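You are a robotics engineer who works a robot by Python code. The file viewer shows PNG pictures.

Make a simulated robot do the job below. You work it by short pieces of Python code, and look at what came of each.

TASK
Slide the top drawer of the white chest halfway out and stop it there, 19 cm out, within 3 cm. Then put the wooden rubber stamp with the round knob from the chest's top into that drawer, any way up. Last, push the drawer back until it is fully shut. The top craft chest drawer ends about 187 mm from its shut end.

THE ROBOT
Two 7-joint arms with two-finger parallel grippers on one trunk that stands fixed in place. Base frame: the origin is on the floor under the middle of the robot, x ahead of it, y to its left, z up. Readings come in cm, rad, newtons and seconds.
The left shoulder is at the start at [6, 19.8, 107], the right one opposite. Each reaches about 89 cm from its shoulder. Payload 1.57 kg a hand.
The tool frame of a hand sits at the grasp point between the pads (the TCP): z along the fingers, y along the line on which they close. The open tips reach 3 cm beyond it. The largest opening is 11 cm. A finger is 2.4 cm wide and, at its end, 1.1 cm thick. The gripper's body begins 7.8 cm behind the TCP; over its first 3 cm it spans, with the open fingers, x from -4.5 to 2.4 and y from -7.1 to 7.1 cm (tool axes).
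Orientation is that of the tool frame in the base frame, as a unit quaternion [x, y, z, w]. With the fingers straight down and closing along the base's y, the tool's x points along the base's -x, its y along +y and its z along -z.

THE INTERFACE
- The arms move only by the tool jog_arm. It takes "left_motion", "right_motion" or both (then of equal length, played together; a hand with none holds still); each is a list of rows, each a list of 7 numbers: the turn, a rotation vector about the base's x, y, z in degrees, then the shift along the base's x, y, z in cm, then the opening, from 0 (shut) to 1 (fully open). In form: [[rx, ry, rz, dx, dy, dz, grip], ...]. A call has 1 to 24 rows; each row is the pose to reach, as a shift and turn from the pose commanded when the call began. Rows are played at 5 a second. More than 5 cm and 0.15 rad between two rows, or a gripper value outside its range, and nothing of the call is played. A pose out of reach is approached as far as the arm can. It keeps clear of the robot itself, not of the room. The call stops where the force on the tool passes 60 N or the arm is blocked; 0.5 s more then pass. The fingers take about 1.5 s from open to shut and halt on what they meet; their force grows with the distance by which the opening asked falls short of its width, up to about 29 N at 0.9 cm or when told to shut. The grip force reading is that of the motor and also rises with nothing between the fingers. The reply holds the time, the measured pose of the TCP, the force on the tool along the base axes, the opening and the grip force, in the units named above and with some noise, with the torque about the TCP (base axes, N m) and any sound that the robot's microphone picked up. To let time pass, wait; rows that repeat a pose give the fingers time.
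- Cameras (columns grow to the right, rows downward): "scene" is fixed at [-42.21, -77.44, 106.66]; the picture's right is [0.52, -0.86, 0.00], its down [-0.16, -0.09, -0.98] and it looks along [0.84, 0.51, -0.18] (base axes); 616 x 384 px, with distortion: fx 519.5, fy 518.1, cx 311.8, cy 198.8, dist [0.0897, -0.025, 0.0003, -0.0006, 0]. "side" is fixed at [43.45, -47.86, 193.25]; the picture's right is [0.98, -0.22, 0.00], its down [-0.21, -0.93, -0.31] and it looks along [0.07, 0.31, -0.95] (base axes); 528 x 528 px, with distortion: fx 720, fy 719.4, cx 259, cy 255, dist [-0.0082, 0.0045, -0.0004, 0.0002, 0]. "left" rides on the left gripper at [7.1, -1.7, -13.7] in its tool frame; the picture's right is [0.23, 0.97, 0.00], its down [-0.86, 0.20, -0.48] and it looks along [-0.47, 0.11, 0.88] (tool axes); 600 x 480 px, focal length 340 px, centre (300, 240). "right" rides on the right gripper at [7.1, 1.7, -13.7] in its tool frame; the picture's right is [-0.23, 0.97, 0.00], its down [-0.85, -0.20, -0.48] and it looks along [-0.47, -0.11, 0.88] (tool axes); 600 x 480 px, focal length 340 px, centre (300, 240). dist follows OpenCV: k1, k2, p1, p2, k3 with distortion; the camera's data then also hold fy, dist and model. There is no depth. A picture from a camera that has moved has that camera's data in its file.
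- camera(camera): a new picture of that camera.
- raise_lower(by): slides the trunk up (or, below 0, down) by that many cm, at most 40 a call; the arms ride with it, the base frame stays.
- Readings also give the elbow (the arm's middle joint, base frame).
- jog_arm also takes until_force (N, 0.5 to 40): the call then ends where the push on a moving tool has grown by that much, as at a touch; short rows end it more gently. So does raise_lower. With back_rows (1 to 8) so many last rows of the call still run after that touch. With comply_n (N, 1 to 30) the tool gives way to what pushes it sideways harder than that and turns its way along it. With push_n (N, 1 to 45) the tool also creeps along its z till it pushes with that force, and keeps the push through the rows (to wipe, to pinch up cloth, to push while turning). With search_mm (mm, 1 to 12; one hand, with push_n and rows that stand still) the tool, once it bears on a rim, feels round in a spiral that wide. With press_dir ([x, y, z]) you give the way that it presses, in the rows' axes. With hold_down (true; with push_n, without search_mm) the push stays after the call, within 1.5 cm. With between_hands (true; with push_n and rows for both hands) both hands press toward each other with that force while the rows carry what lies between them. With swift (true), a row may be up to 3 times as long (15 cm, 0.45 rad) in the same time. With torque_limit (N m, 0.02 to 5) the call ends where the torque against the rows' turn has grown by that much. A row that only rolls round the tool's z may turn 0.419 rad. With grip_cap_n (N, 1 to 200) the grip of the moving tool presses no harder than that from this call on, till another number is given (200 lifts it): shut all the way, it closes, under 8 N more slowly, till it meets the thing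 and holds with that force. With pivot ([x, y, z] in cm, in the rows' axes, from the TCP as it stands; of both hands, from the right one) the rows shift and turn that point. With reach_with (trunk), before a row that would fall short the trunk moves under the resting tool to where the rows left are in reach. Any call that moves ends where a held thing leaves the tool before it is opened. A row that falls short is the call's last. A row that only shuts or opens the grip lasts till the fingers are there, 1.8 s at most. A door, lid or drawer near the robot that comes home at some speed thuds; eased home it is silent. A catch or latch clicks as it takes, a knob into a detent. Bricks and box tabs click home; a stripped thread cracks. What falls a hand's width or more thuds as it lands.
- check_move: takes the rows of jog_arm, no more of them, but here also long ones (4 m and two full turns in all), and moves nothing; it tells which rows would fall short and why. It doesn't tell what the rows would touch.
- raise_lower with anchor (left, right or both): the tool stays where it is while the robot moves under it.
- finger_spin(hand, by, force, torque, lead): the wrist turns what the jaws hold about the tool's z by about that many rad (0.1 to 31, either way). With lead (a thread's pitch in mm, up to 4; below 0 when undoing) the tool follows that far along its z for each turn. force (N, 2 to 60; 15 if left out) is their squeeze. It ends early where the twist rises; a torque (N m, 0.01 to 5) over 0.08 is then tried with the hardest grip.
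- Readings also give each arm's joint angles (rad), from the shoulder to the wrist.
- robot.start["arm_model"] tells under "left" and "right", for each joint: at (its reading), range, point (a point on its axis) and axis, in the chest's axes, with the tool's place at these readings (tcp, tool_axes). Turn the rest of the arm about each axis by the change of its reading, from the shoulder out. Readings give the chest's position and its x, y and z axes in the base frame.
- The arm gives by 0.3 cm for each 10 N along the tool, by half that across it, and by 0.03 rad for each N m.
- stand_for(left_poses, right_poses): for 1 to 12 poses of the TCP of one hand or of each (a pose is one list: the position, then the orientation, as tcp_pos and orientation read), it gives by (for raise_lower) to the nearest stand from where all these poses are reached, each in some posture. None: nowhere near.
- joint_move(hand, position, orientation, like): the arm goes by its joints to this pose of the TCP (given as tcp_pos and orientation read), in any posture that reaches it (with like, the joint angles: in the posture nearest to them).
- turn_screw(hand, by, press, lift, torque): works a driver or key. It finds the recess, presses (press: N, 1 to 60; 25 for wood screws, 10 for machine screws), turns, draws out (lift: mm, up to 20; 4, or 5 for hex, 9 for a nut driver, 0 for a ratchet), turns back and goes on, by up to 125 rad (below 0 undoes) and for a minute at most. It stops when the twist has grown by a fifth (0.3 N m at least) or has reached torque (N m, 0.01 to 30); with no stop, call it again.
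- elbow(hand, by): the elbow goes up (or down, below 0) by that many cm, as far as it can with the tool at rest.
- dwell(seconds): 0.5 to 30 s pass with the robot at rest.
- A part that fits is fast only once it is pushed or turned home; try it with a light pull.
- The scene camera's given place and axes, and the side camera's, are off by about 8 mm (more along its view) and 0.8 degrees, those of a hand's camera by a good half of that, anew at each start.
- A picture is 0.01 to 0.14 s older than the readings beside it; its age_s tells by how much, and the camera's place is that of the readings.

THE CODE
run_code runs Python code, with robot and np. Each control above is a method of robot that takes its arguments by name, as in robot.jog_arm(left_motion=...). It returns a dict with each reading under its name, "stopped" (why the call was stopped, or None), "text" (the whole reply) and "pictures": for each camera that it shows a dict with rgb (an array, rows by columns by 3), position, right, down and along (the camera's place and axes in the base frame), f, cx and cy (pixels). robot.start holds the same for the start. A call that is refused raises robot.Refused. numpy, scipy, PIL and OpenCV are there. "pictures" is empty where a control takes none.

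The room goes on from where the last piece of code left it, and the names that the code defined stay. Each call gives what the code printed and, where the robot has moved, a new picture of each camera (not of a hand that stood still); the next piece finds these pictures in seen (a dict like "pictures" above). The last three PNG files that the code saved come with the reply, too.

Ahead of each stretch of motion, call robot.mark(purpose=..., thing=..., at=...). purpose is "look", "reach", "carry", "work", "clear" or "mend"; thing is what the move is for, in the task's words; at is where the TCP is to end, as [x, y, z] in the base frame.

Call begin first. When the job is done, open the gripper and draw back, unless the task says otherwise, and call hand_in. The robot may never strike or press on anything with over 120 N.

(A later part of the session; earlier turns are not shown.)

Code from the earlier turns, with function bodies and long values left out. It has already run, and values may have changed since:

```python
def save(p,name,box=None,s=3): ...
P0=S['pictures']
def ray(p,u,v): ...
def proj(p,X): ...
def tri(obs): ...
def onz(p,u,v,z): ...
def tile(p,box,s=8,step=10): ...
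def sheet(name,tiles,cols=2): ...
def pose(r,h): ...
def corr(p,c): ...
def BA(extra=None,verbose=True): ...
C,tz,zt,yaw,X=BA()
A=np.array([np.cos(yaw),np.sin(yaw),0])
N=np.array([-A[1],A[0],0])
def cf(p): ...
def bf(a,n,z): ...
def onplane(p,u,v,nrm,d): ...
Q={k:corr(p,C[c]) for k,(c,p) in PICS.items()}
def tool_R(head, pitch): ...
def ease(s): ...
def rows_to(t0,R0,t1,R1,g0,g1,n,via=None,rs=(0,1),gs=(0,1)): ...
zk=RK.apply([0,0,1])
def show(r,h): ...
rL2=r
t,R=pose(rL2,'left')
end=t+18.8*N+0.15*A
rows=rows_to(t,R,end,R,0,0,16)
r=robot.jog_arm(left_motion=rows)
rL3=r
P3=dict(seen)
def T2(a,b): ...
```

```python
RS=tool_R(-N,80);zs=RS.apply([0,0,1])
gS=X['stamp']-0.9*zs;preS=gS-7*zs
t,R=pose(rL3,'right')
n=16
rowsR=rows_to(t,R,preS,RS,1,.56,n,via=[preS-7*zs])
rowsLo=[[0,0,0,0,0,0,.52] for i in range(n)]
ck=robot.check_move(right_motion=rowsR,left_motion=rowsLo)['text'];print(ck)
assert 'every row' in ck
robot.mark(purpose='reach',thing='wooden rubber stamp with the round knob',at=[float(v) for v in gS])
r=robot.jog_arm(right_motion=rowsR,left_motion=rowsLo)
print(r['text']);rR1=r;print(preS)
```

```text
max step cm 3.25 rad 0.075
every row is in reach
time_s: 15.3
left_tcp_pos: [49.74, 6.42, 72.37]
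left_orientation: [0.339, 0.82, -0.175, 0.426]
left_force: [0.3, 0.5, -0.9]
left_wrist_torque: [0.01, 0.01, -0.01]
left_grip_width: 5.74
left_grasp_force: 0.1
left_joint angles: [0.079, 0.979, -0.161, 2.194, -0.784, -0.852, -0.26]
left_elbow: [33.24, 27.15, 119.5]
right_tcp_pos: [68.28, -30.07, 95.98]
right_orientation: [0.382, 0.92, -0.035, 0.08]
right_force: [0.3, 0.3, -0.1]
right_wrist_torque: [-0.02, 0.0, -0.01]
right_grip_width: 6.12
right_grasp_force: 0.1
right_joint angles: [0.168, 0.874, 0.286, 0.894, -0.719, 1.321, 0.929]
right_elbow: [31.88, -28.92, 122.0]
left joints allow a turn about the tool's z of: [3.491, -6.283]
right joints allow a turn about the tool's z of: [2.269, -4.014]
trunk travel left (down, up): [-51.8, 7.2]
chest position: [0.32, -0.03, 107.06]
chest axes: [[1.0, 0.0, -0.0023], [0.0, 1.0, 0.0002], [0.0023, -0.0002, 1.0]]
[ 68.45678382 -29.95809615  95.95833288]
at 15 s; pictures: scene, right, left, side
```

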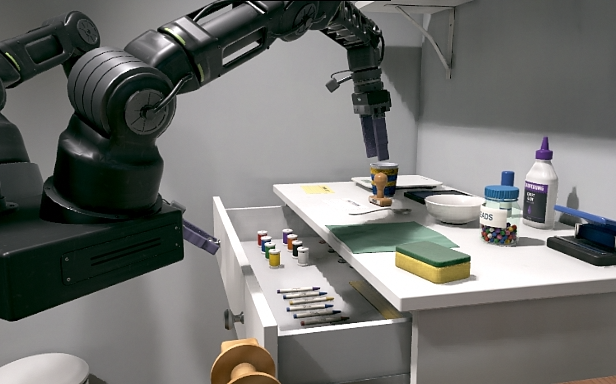

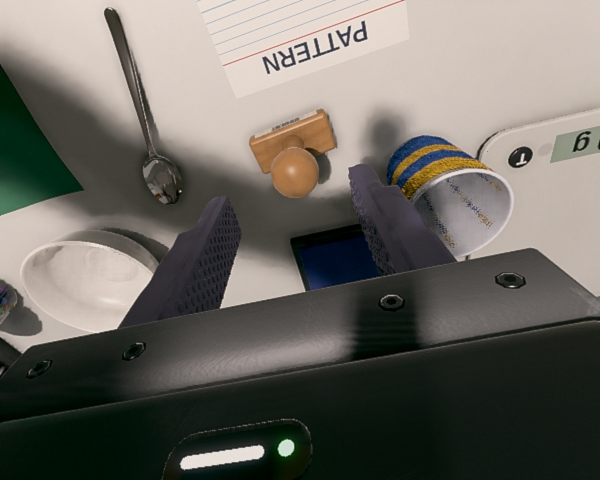

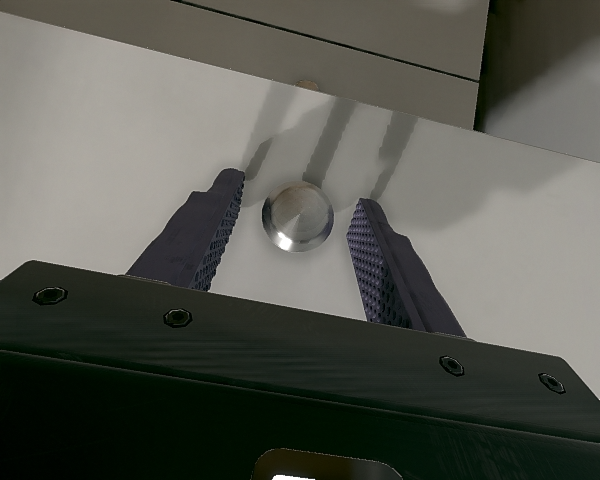

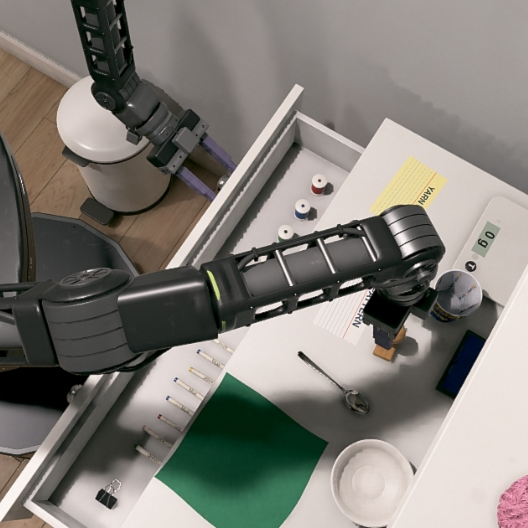

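```python
P4=dict(seen)
q=corr(P4['right'],C['right'])
print(proj(q,X['stamp']))
p,e=tri([(Q['sc'],380.2,178.8),(Q['sd'],394.3,332.7),(q,295,173)]);print(cf(p),e)
print(cf(onz(q,295,173,88.2)))
sheet('a.png',[tile(P4['right'],(240,100,350,210),6)],1)
```

```text
[292.51293833 174.34803192]
[ 27.33 -70.97  88.12] [[-0.1, 0.2], [0.3, -0.4], [-1.1, 0.7]]
[ 27.42 -70.89  88.2 ]
at 15 s; pictures: a.png
```

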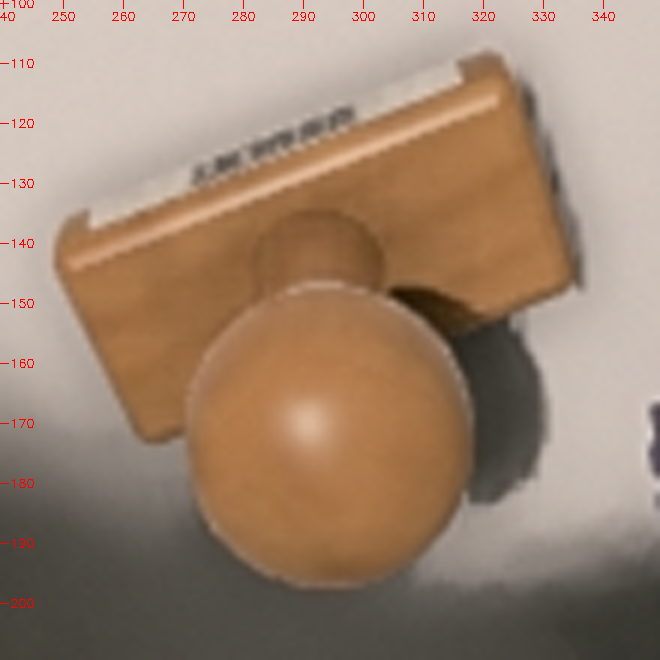

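```python
kS=bf(27.35,-70.93,88.15);gS=kS-0.8*zs
t,R=pose(rR1,'right')
rows=rows_to(t,R,gS,R,.56,.43,6)
rows.append(rows[-1][:6]+[0.0])
r=robot.jog_arm(right_motion=rows)
show(r,'right');print(cf(gS));rR2=r
```

```text
max step cm 1.72 rad 0.000
t 17.8 stopped None chest frame [ 27.55 -70.87  89.02]
right_tcp_pos: [69.59, -30.65, 89.02]
right_orientation: [0.383, 0.92, -0.032, 0.08]
right_force: [0.1, -1.2, 0.0]
right_wrist_torque: [-0.03, 0.06, 0.02]
right_grip_width: 2.97
right_grasp_force: 29.0
right_joint angles: [0.202, 0.974, 0.253, 0.904, -0.724, 1.194, 0.939]
right_elbow: [33.19, -29.19, 119.06]
right joints allow a turn about the tool's z of: [2.269, -4.014]
trunk travel left (down, up): [-51.8, 7.2]
chest position: [0.33, -0.03, 107.06]
[ 27.35 -70.79  88.94]
at 18 s; pictures: scene, right, side
```

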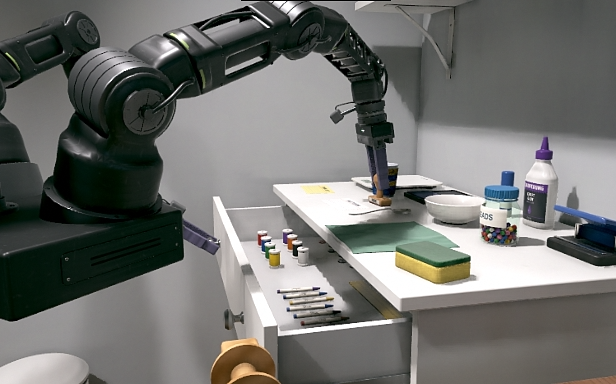

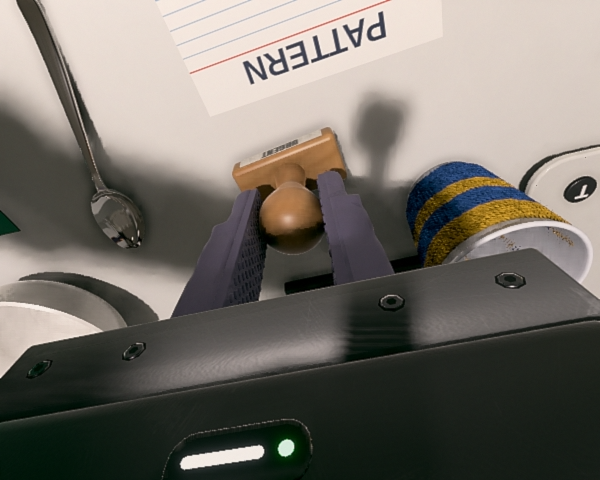

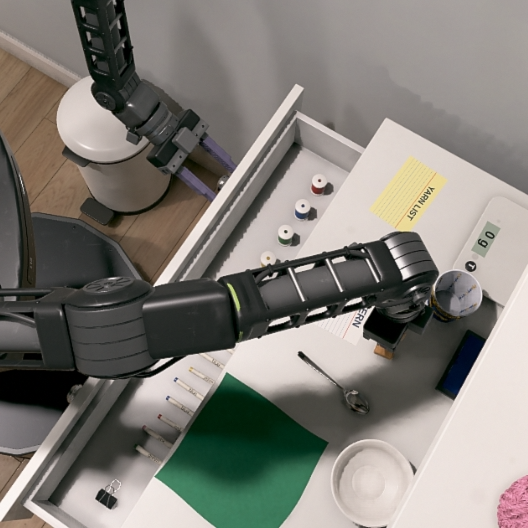

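```python
P5=dict(seen)
t,R=pose(rR2,'right')
place=bf(23.1,-44.6,73.9);above=place+[0,0,1.8]
rows=rows_to(t,R,above,R,0,0,22,via=[t+[0,0,11],bf(24,-48,97),bf(23.1,-43.5,99),bf(23.1,-44.6,90)])
for w in rows:print(cf(t+np.array(w[3:6])-[0,0,6.87]),end=' ')
ck=robot.check_move(right_motion=rows)['text'];print(ck)
pts=np.array([cf(t+np.array(w[3:6])-[0,0,6.87]) for w in rows])
assert 'every row' in ck and all(p[2]>85.5 for p in pts if -68<p[1]<-48)
robot.mark(purpose='carry',thing='wooden rubber stamp into the top drawer',at=[float(v) for v in place])
r=robot.jog_arm(right_motion=rows)
show(r,'right');rR3=r
```

```text
max step cm 3.22 rad 0.000
[ 27.55 -70.87  82.44] [ 27.53 -70.78  83.25] [ 27.47 -70.39  84.49] [ 27.33 -69.45  85.93] [ 27.08 -67.87  87.28] [ 26.74 -65.74  88.39] [ 26.34 -63.21  89.21] [ 25.89 -60.4   89.76] [ 25.4  -57.38  90.04] [ 24.89 -54.25  89.99] [ 24.36 -51.11  89.48] [ 23.86 -48.2   88.23] [ 23.47 -46.08  85.94] [ 23.26 -45.06  83.06] [ 23.16 -44.68  80.19] [ 23.12 -44.57  77.5 ] [ 23.11 -44.56  75.07] [ 23.1  -44.57  72.97] [ 23.1  -44.59  71.24] [ 23.1  -44.6   69.94] [ 23.1  -44.6   69.12] [ 23.1  -44.6   68.83] every row is in reach
t 22.6 stopped None chest frame [ 23.12 -44.39  75.61]
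right_tcp_pos: [47.74, -15.05, 75.61]
right_orientation: [0.383, 0.92, -0.035, 0.08]
right_force: [0.0, 0.2, -0.3]
right_wrist_torque: [-0.01, 0.01, -0.01]
right_grip_width: 2.97
right_grasp_force: 28.9
right_joint angles: [-0.03, 0.738, 0.105, 2.032, -1.14, 0.618, 1.906]
right_elbow: [29.53, -25.92, 126.45]
right joints allow a turn about the tool's z of: [2.967, -4.887]
trunk travel left (down, up): [-51.8, 7.2]
chest position: [0.17, 0.06, 106.91]
at 23 s; pictures: scene, right, side
```

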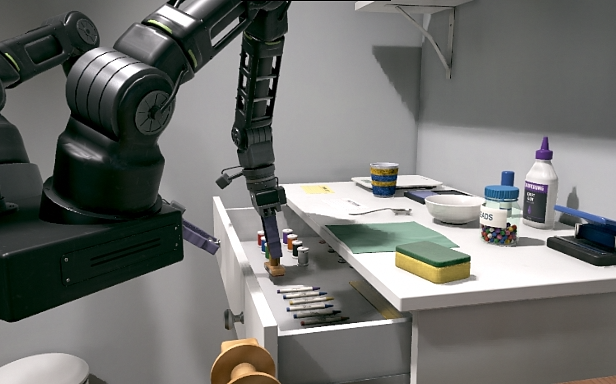

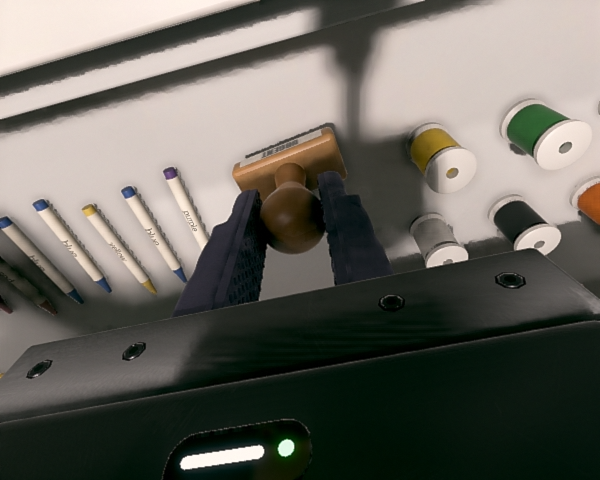

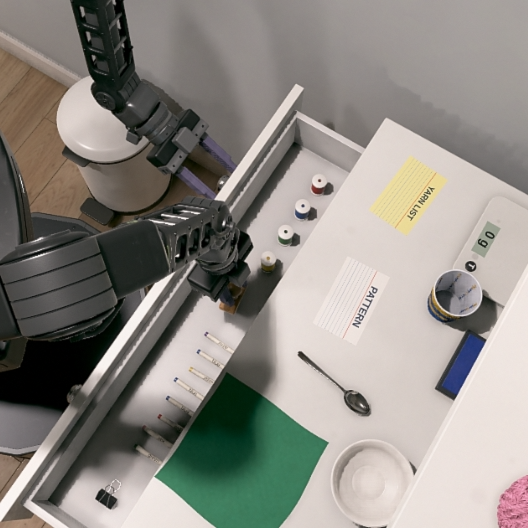

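```python
rows=[[0,0,0,0,0,-d,0] for d in(.4,.8,1.15,1.4,1.6,1.8,2.0,2.2,2.4)]
r=robot.jog_arm(right_motion=rows,until_force=3)
show(r,'right');rR4=r
```

```text
t 24.8 stopped stopped in row 8 (right hand): the force on the tool changed by as much as was asked; the commanded pose now lies on the row's line, as far along as the tool got chest frame [ 23.06 -44.59  73.8 ]
right_tcp_pos: [47.83, -15.23, 73.8]
right_orientation: [0.383, 0.92, -0.035, 0.079]
right_force: [0.5, -0.4, -0.5]
right_wrist_torque: [0.01, 0.0, -0.02]
right_grip_width: 2.97
right_grasp_force: 28.8
right_joint angles: [-0.017, 0.792, 0.096, 2.014, -1.199, 0.595, 1.953]
right_elbow: [30.11, -25.65, 125.22]
right joints allow a turn about the tool's z of: [2.967, -5.061]
trunk travel left (down, up): [-51.9, 7.1]
chest position: [0.18, 0.03, 107.03]
stopped in row 8 (right hand): the force on the tool changed by as much as was asked; the commanded pose now lies on the row's line, as far along as the tool got
at 25 s; pictures: scene, right, side
```

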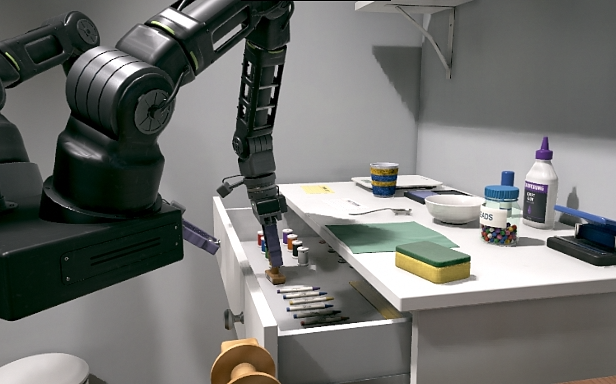

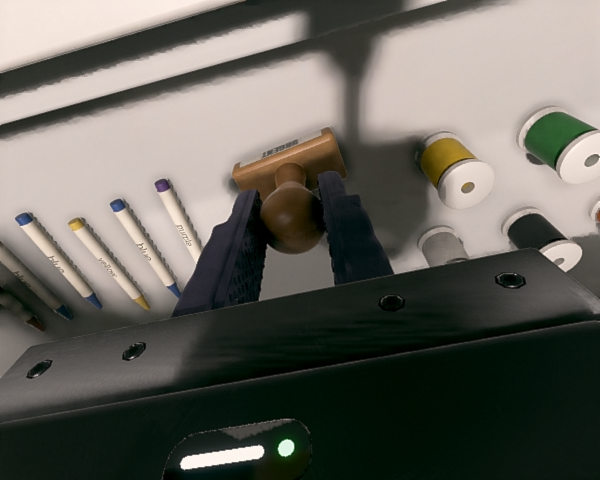

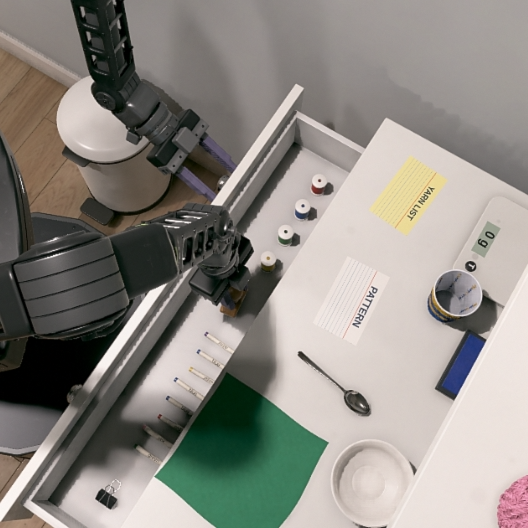

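```python
t,R=pose(rR4,'right')
up=bf(17,-44,96)
rows=[[0,0,0,0,0,0,.52]]+rows_to(t,R,up,R,.52,.52,11,via=[t+[0,0,16]])
ck=robot.check_move(right_motion=rows)['text'];print(ck);assert 'every row' in ck
robot.mark(purpose='clear',thing='wooden rubber stamp in the top drawer',at=[float(v) for v in up])
r=robot.jog_arm(right_motion=rows)
print(r['text']);rR5=r
```

```text
max step cm 3.20 rad 0.000
every row is in reach
time_s: 28.2
left_tcp_pos: [49.75, 6.44, 72.36]
left_orientation: [0.339, 0.82, -0.175, 0.426]
left_force: [0.7, -0.5, -0.2]
left_wrist_torque: [0.01, 0.01, 0.0]
left_grip_width: 5.74
left_grasp_force: 0.2
left_joint angles: [0.079, 0.981, -0.161, 2.19, -0.784, -0.85, -0.258]
left_elbow: [33.37, 27.43, 119.3]
right_tcp_pos: [43.18, -19.06, 96.07]
right_orientation: [0.383, 0.92, -0.033, 0.08]
right_force: [0.0, -1.2, -0.4]
right_wrist_torque: [0.01, -0.01, -0.01]
right_grip_width: 5.67
right_grasp_force: 0.0
right_joint angles: [0.063, 0.124, 0.309, 2.169, -0.663, 0.955, 1.428]
right_elbow: [13.28, -29.6, 135.59]
right joints allow a turn about the tool's z of: [1.571, -4.538]
trunk travel left (down, up): [-51.9, 7.1]
chest position: [0.31, 0.01, 107.03]
chest axes: [[1.0, 0.0, -0.0016], [0.0, 1.0, 0.0001], [0.0016, -0.0001, 1.0]]
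at 28 s; pictures: scene, right, side
```

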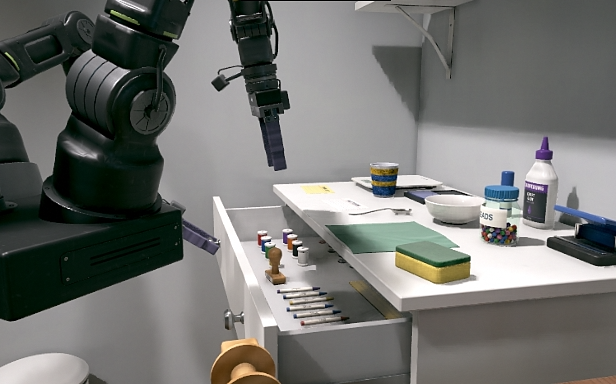

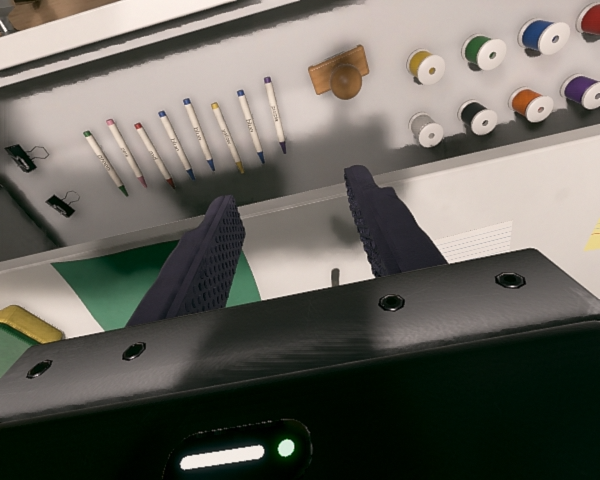

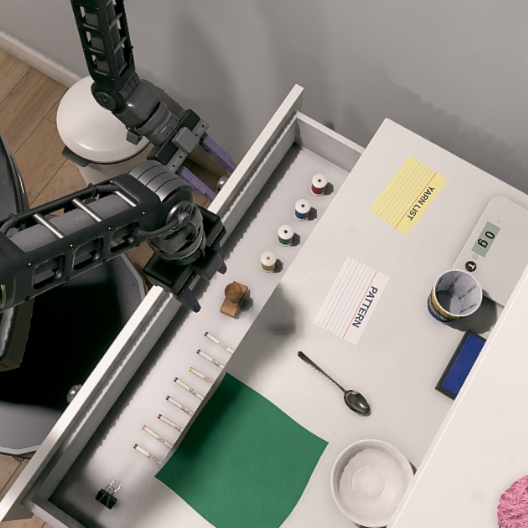

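```python
t,R=pose(rR5,'left')
near=t-17.9*N
robot.mark(purpose='work',thing='top drawer of the white chest, push fully shut',at=[float(v) for v in t-19.2*N])
rows=rows_to(t,R,near,R,.52,.52,18)
r=robot.jog_arm(left_motion=rows)
show(r,'left');rL5=r
if r['stopped'] is None:
    rows=[[0,0,0]+[float(v) for v in -d*N]+[.52] for d in np.arange(1,11)*.25]
    r=robot.jog_arm(left_motion=rows,until_force=12)
    show(r,'left');rL6=r
```

```text
max step cm 1.49 rad 0.000
t 32.2 stopped None chest frame [ 39.71 -48.56  72.39]
left_tcp_pos: [62.42, -6.27, 72.39]
left_orientation: [0.339, 0.82, -0.175, 0.426]
left_force: [-1.0, -0.5, -0.4]
left_wrist_torque: [0.02, 0.0, 0.01]
left_grip_width: 5.74
left_grasp_force: 0.1
left_joint angles: [-0.105, 1.196, -0.005, 1.681, -0.621, -0.515, -0.14]
left_elbow: [35.81, 19.52, 115.63]
left joints allow a turn about the tool's z of: [4.189, -5.934]
trunk travel left (down, up): [-51.9, 7.1]
chest position: [0.34, -0.03, 107.03]
t 34.5 stopped stopped in row 8 (left hand): the force on the tool changed by as much as was asked; the commanded pose now lies on the row's line, as far along as the tool got chest frame [ 39.77 -49.65  72.5 ]
left_tcp_pos: [63.23, -7.0, 72.5]
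left_orientation: [0.34, 0.821, -0.175, 0.423]
left_force: [-1.4, 3.1, 1.1]
left_wrist_torque: [0.0, 0.06, -0.06]
left_grip_width: 5.69
left_grasp_force: 0.1
left_joint angles: [-0.108, 1.213, 0.01, 1.632, -0.634, -0.473, -0.12]
left_elbow: [35.87, 19.58, 115.09]
left joints allow a turn about the tool's z of: [4.363, -5.934]
trunk travel left (down, up): [-51.9, 7.1]
chest position: [0.32, 0.0, 107.03]
heard: click
stopped in row 8 (left hand): the force on the tool changed by as much as was asked; the commanded pose now lies on the row's line, as far along as the tool got
at 34 s; pictures: scene, left, side
```

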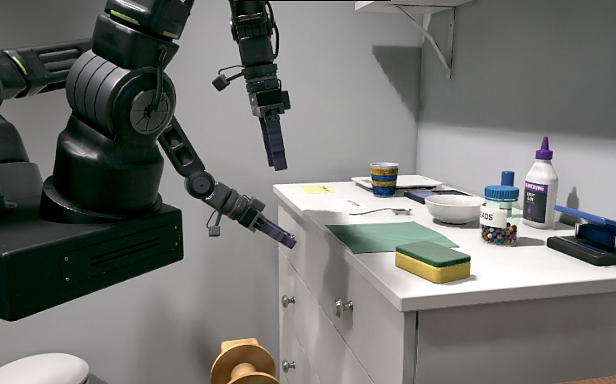

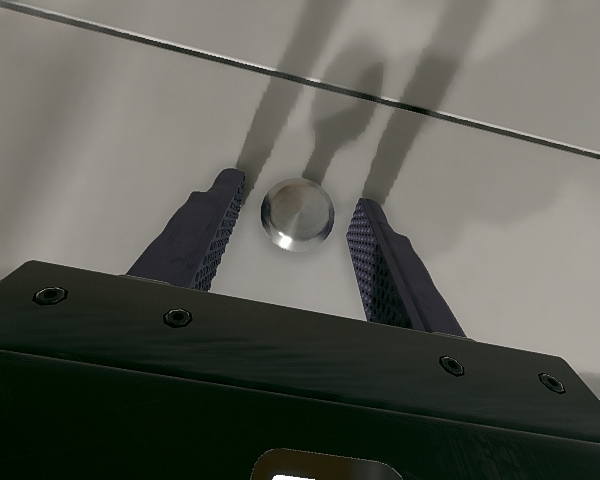

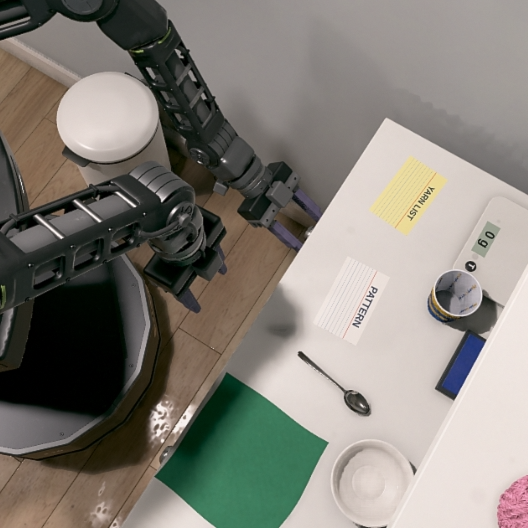

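```python
P6=dict(seen)
sheet('a.png',[tile(P0['scene'],(320,285,430,345),7),tile(P6['scene'],(320,285,430,345),7)],1)
```

```text
at 34 s; pictures: a.png
```

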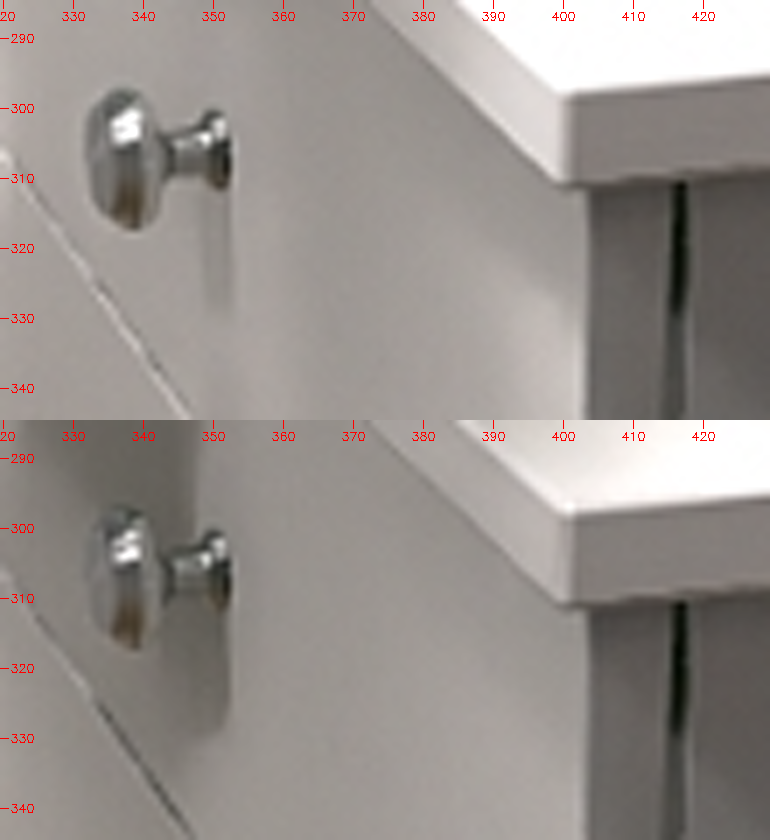

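```python
t,R=pose(rL6,'left')
back=t-16*zk
robot.mark(purpose='clear',thing='top drawer of the white chest',at=[float(v) for v in back])
r=robot.jog_arm(left_motion=rows_to(t,R,back,R,.52,1,8))
print(r['text'])
pe=robot.camera(camera='scene');pe=pe['pictures']['scene'] if 'pictures' in pe else pe
sheet('a.png',[tile(P0['scene'],(260,130,616,384),2,50),tile(pe,(260,130,616,384),2,50),tile(P0['scene'],(325,285,425,345),7),tile(pe,(325,285,425,345),7)],2)
```

```text
max step cm 2.94 rad 0.000
time_s: 36.4
left_tcp_pos: [53.86, 2.18, 81.93]
left_orientation: [0.34, 0.82, -0.172, 0.428]
left_force: [0.2, 1.2, -0.2]
left_wrist_torque: [0.0, -0.02, 0.0]
left_grip_width: 11.01
left_grasp_force: 0.0
left_joint angles: [-0.019, 0.738, -0.035, 2.203, -0.71, -0.592, -0.159]
left_elbow: [29.26, 26.27, 126.3]
right_tcp_pos: [43.07, -19.09, 95.92]
right_orientation: [0.383, 0.92, -0.034, 0.08]
right_force: [0.3, -0.1, -0.5]
right_wrist_torque: [0.02, -0.01, -0.02]
right_grip_width: 5.67
right_grasp_force: 0.0
right_joint angles: [0.063, 0.124, 0.307, 2.168, -0.661, 0.956, 1.426]
right_elbow: [13.49, -29.55, 135.48]
left joints allow a turn about the tool's z of: [3.84, -5.934]
trunk travel left (down, up): [-51.9, 7.1]
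chest position: [0.31, 0.0, 107.03]
chest axes: [[1.0, 0.0, -0.0016], [0.0, 1.0, 0.0001], [0.0016, -0.0001, 1.0]]
at 36 s; pictures: scene, left, side, a.png
```

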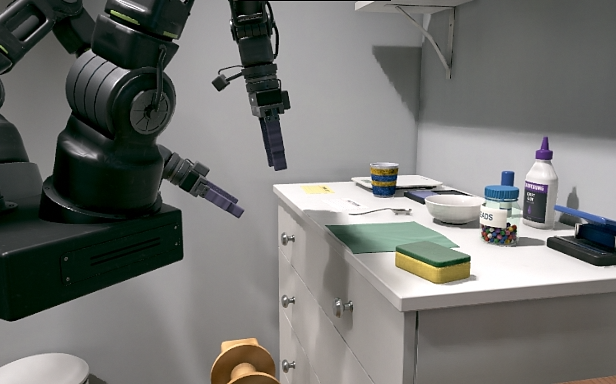

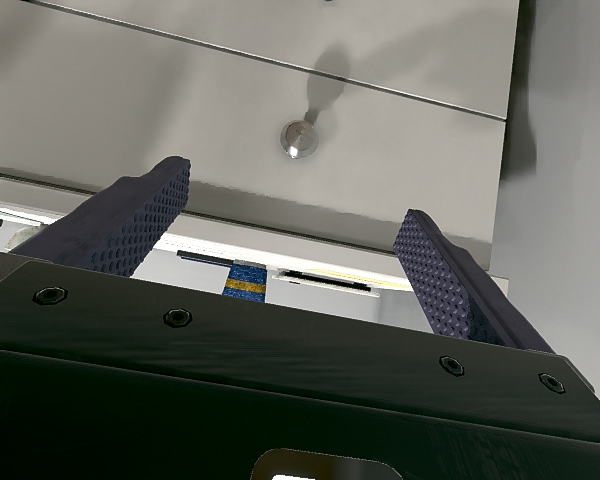

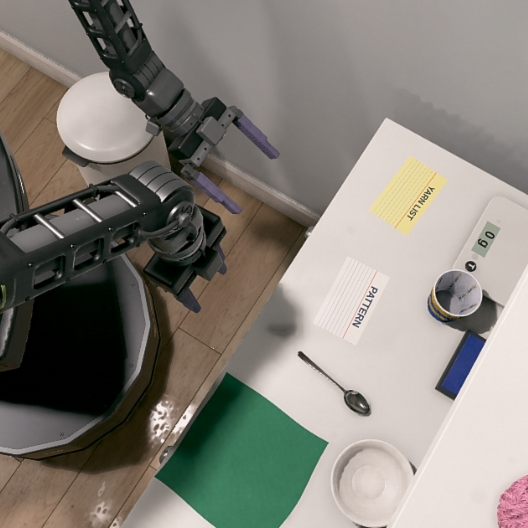

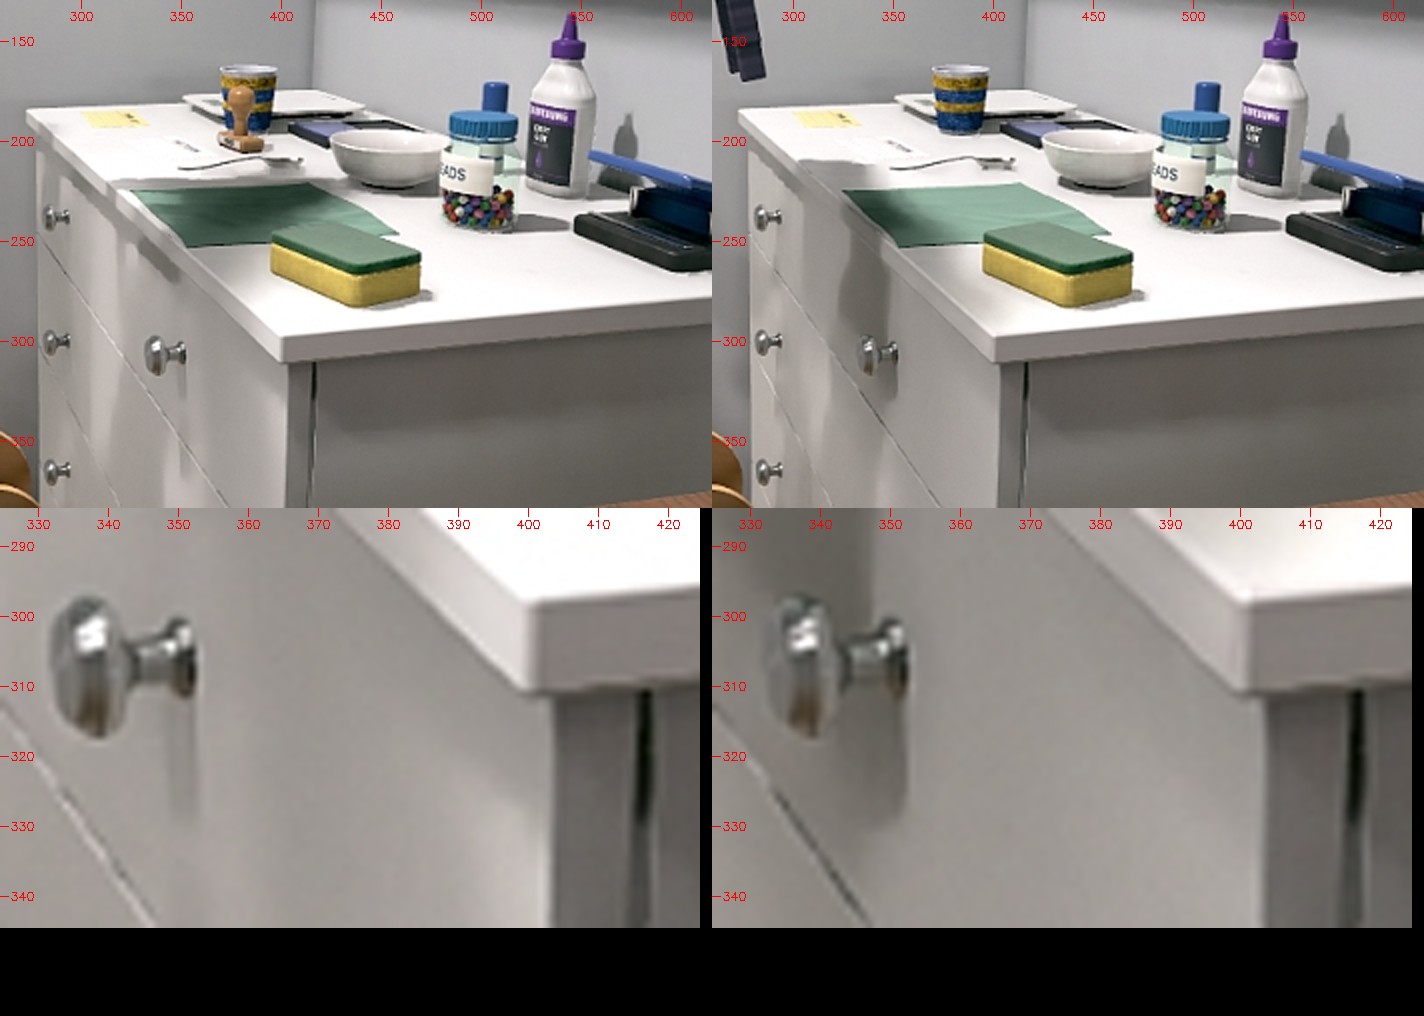

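Request:
hand_in()

```text
Handed in.
```

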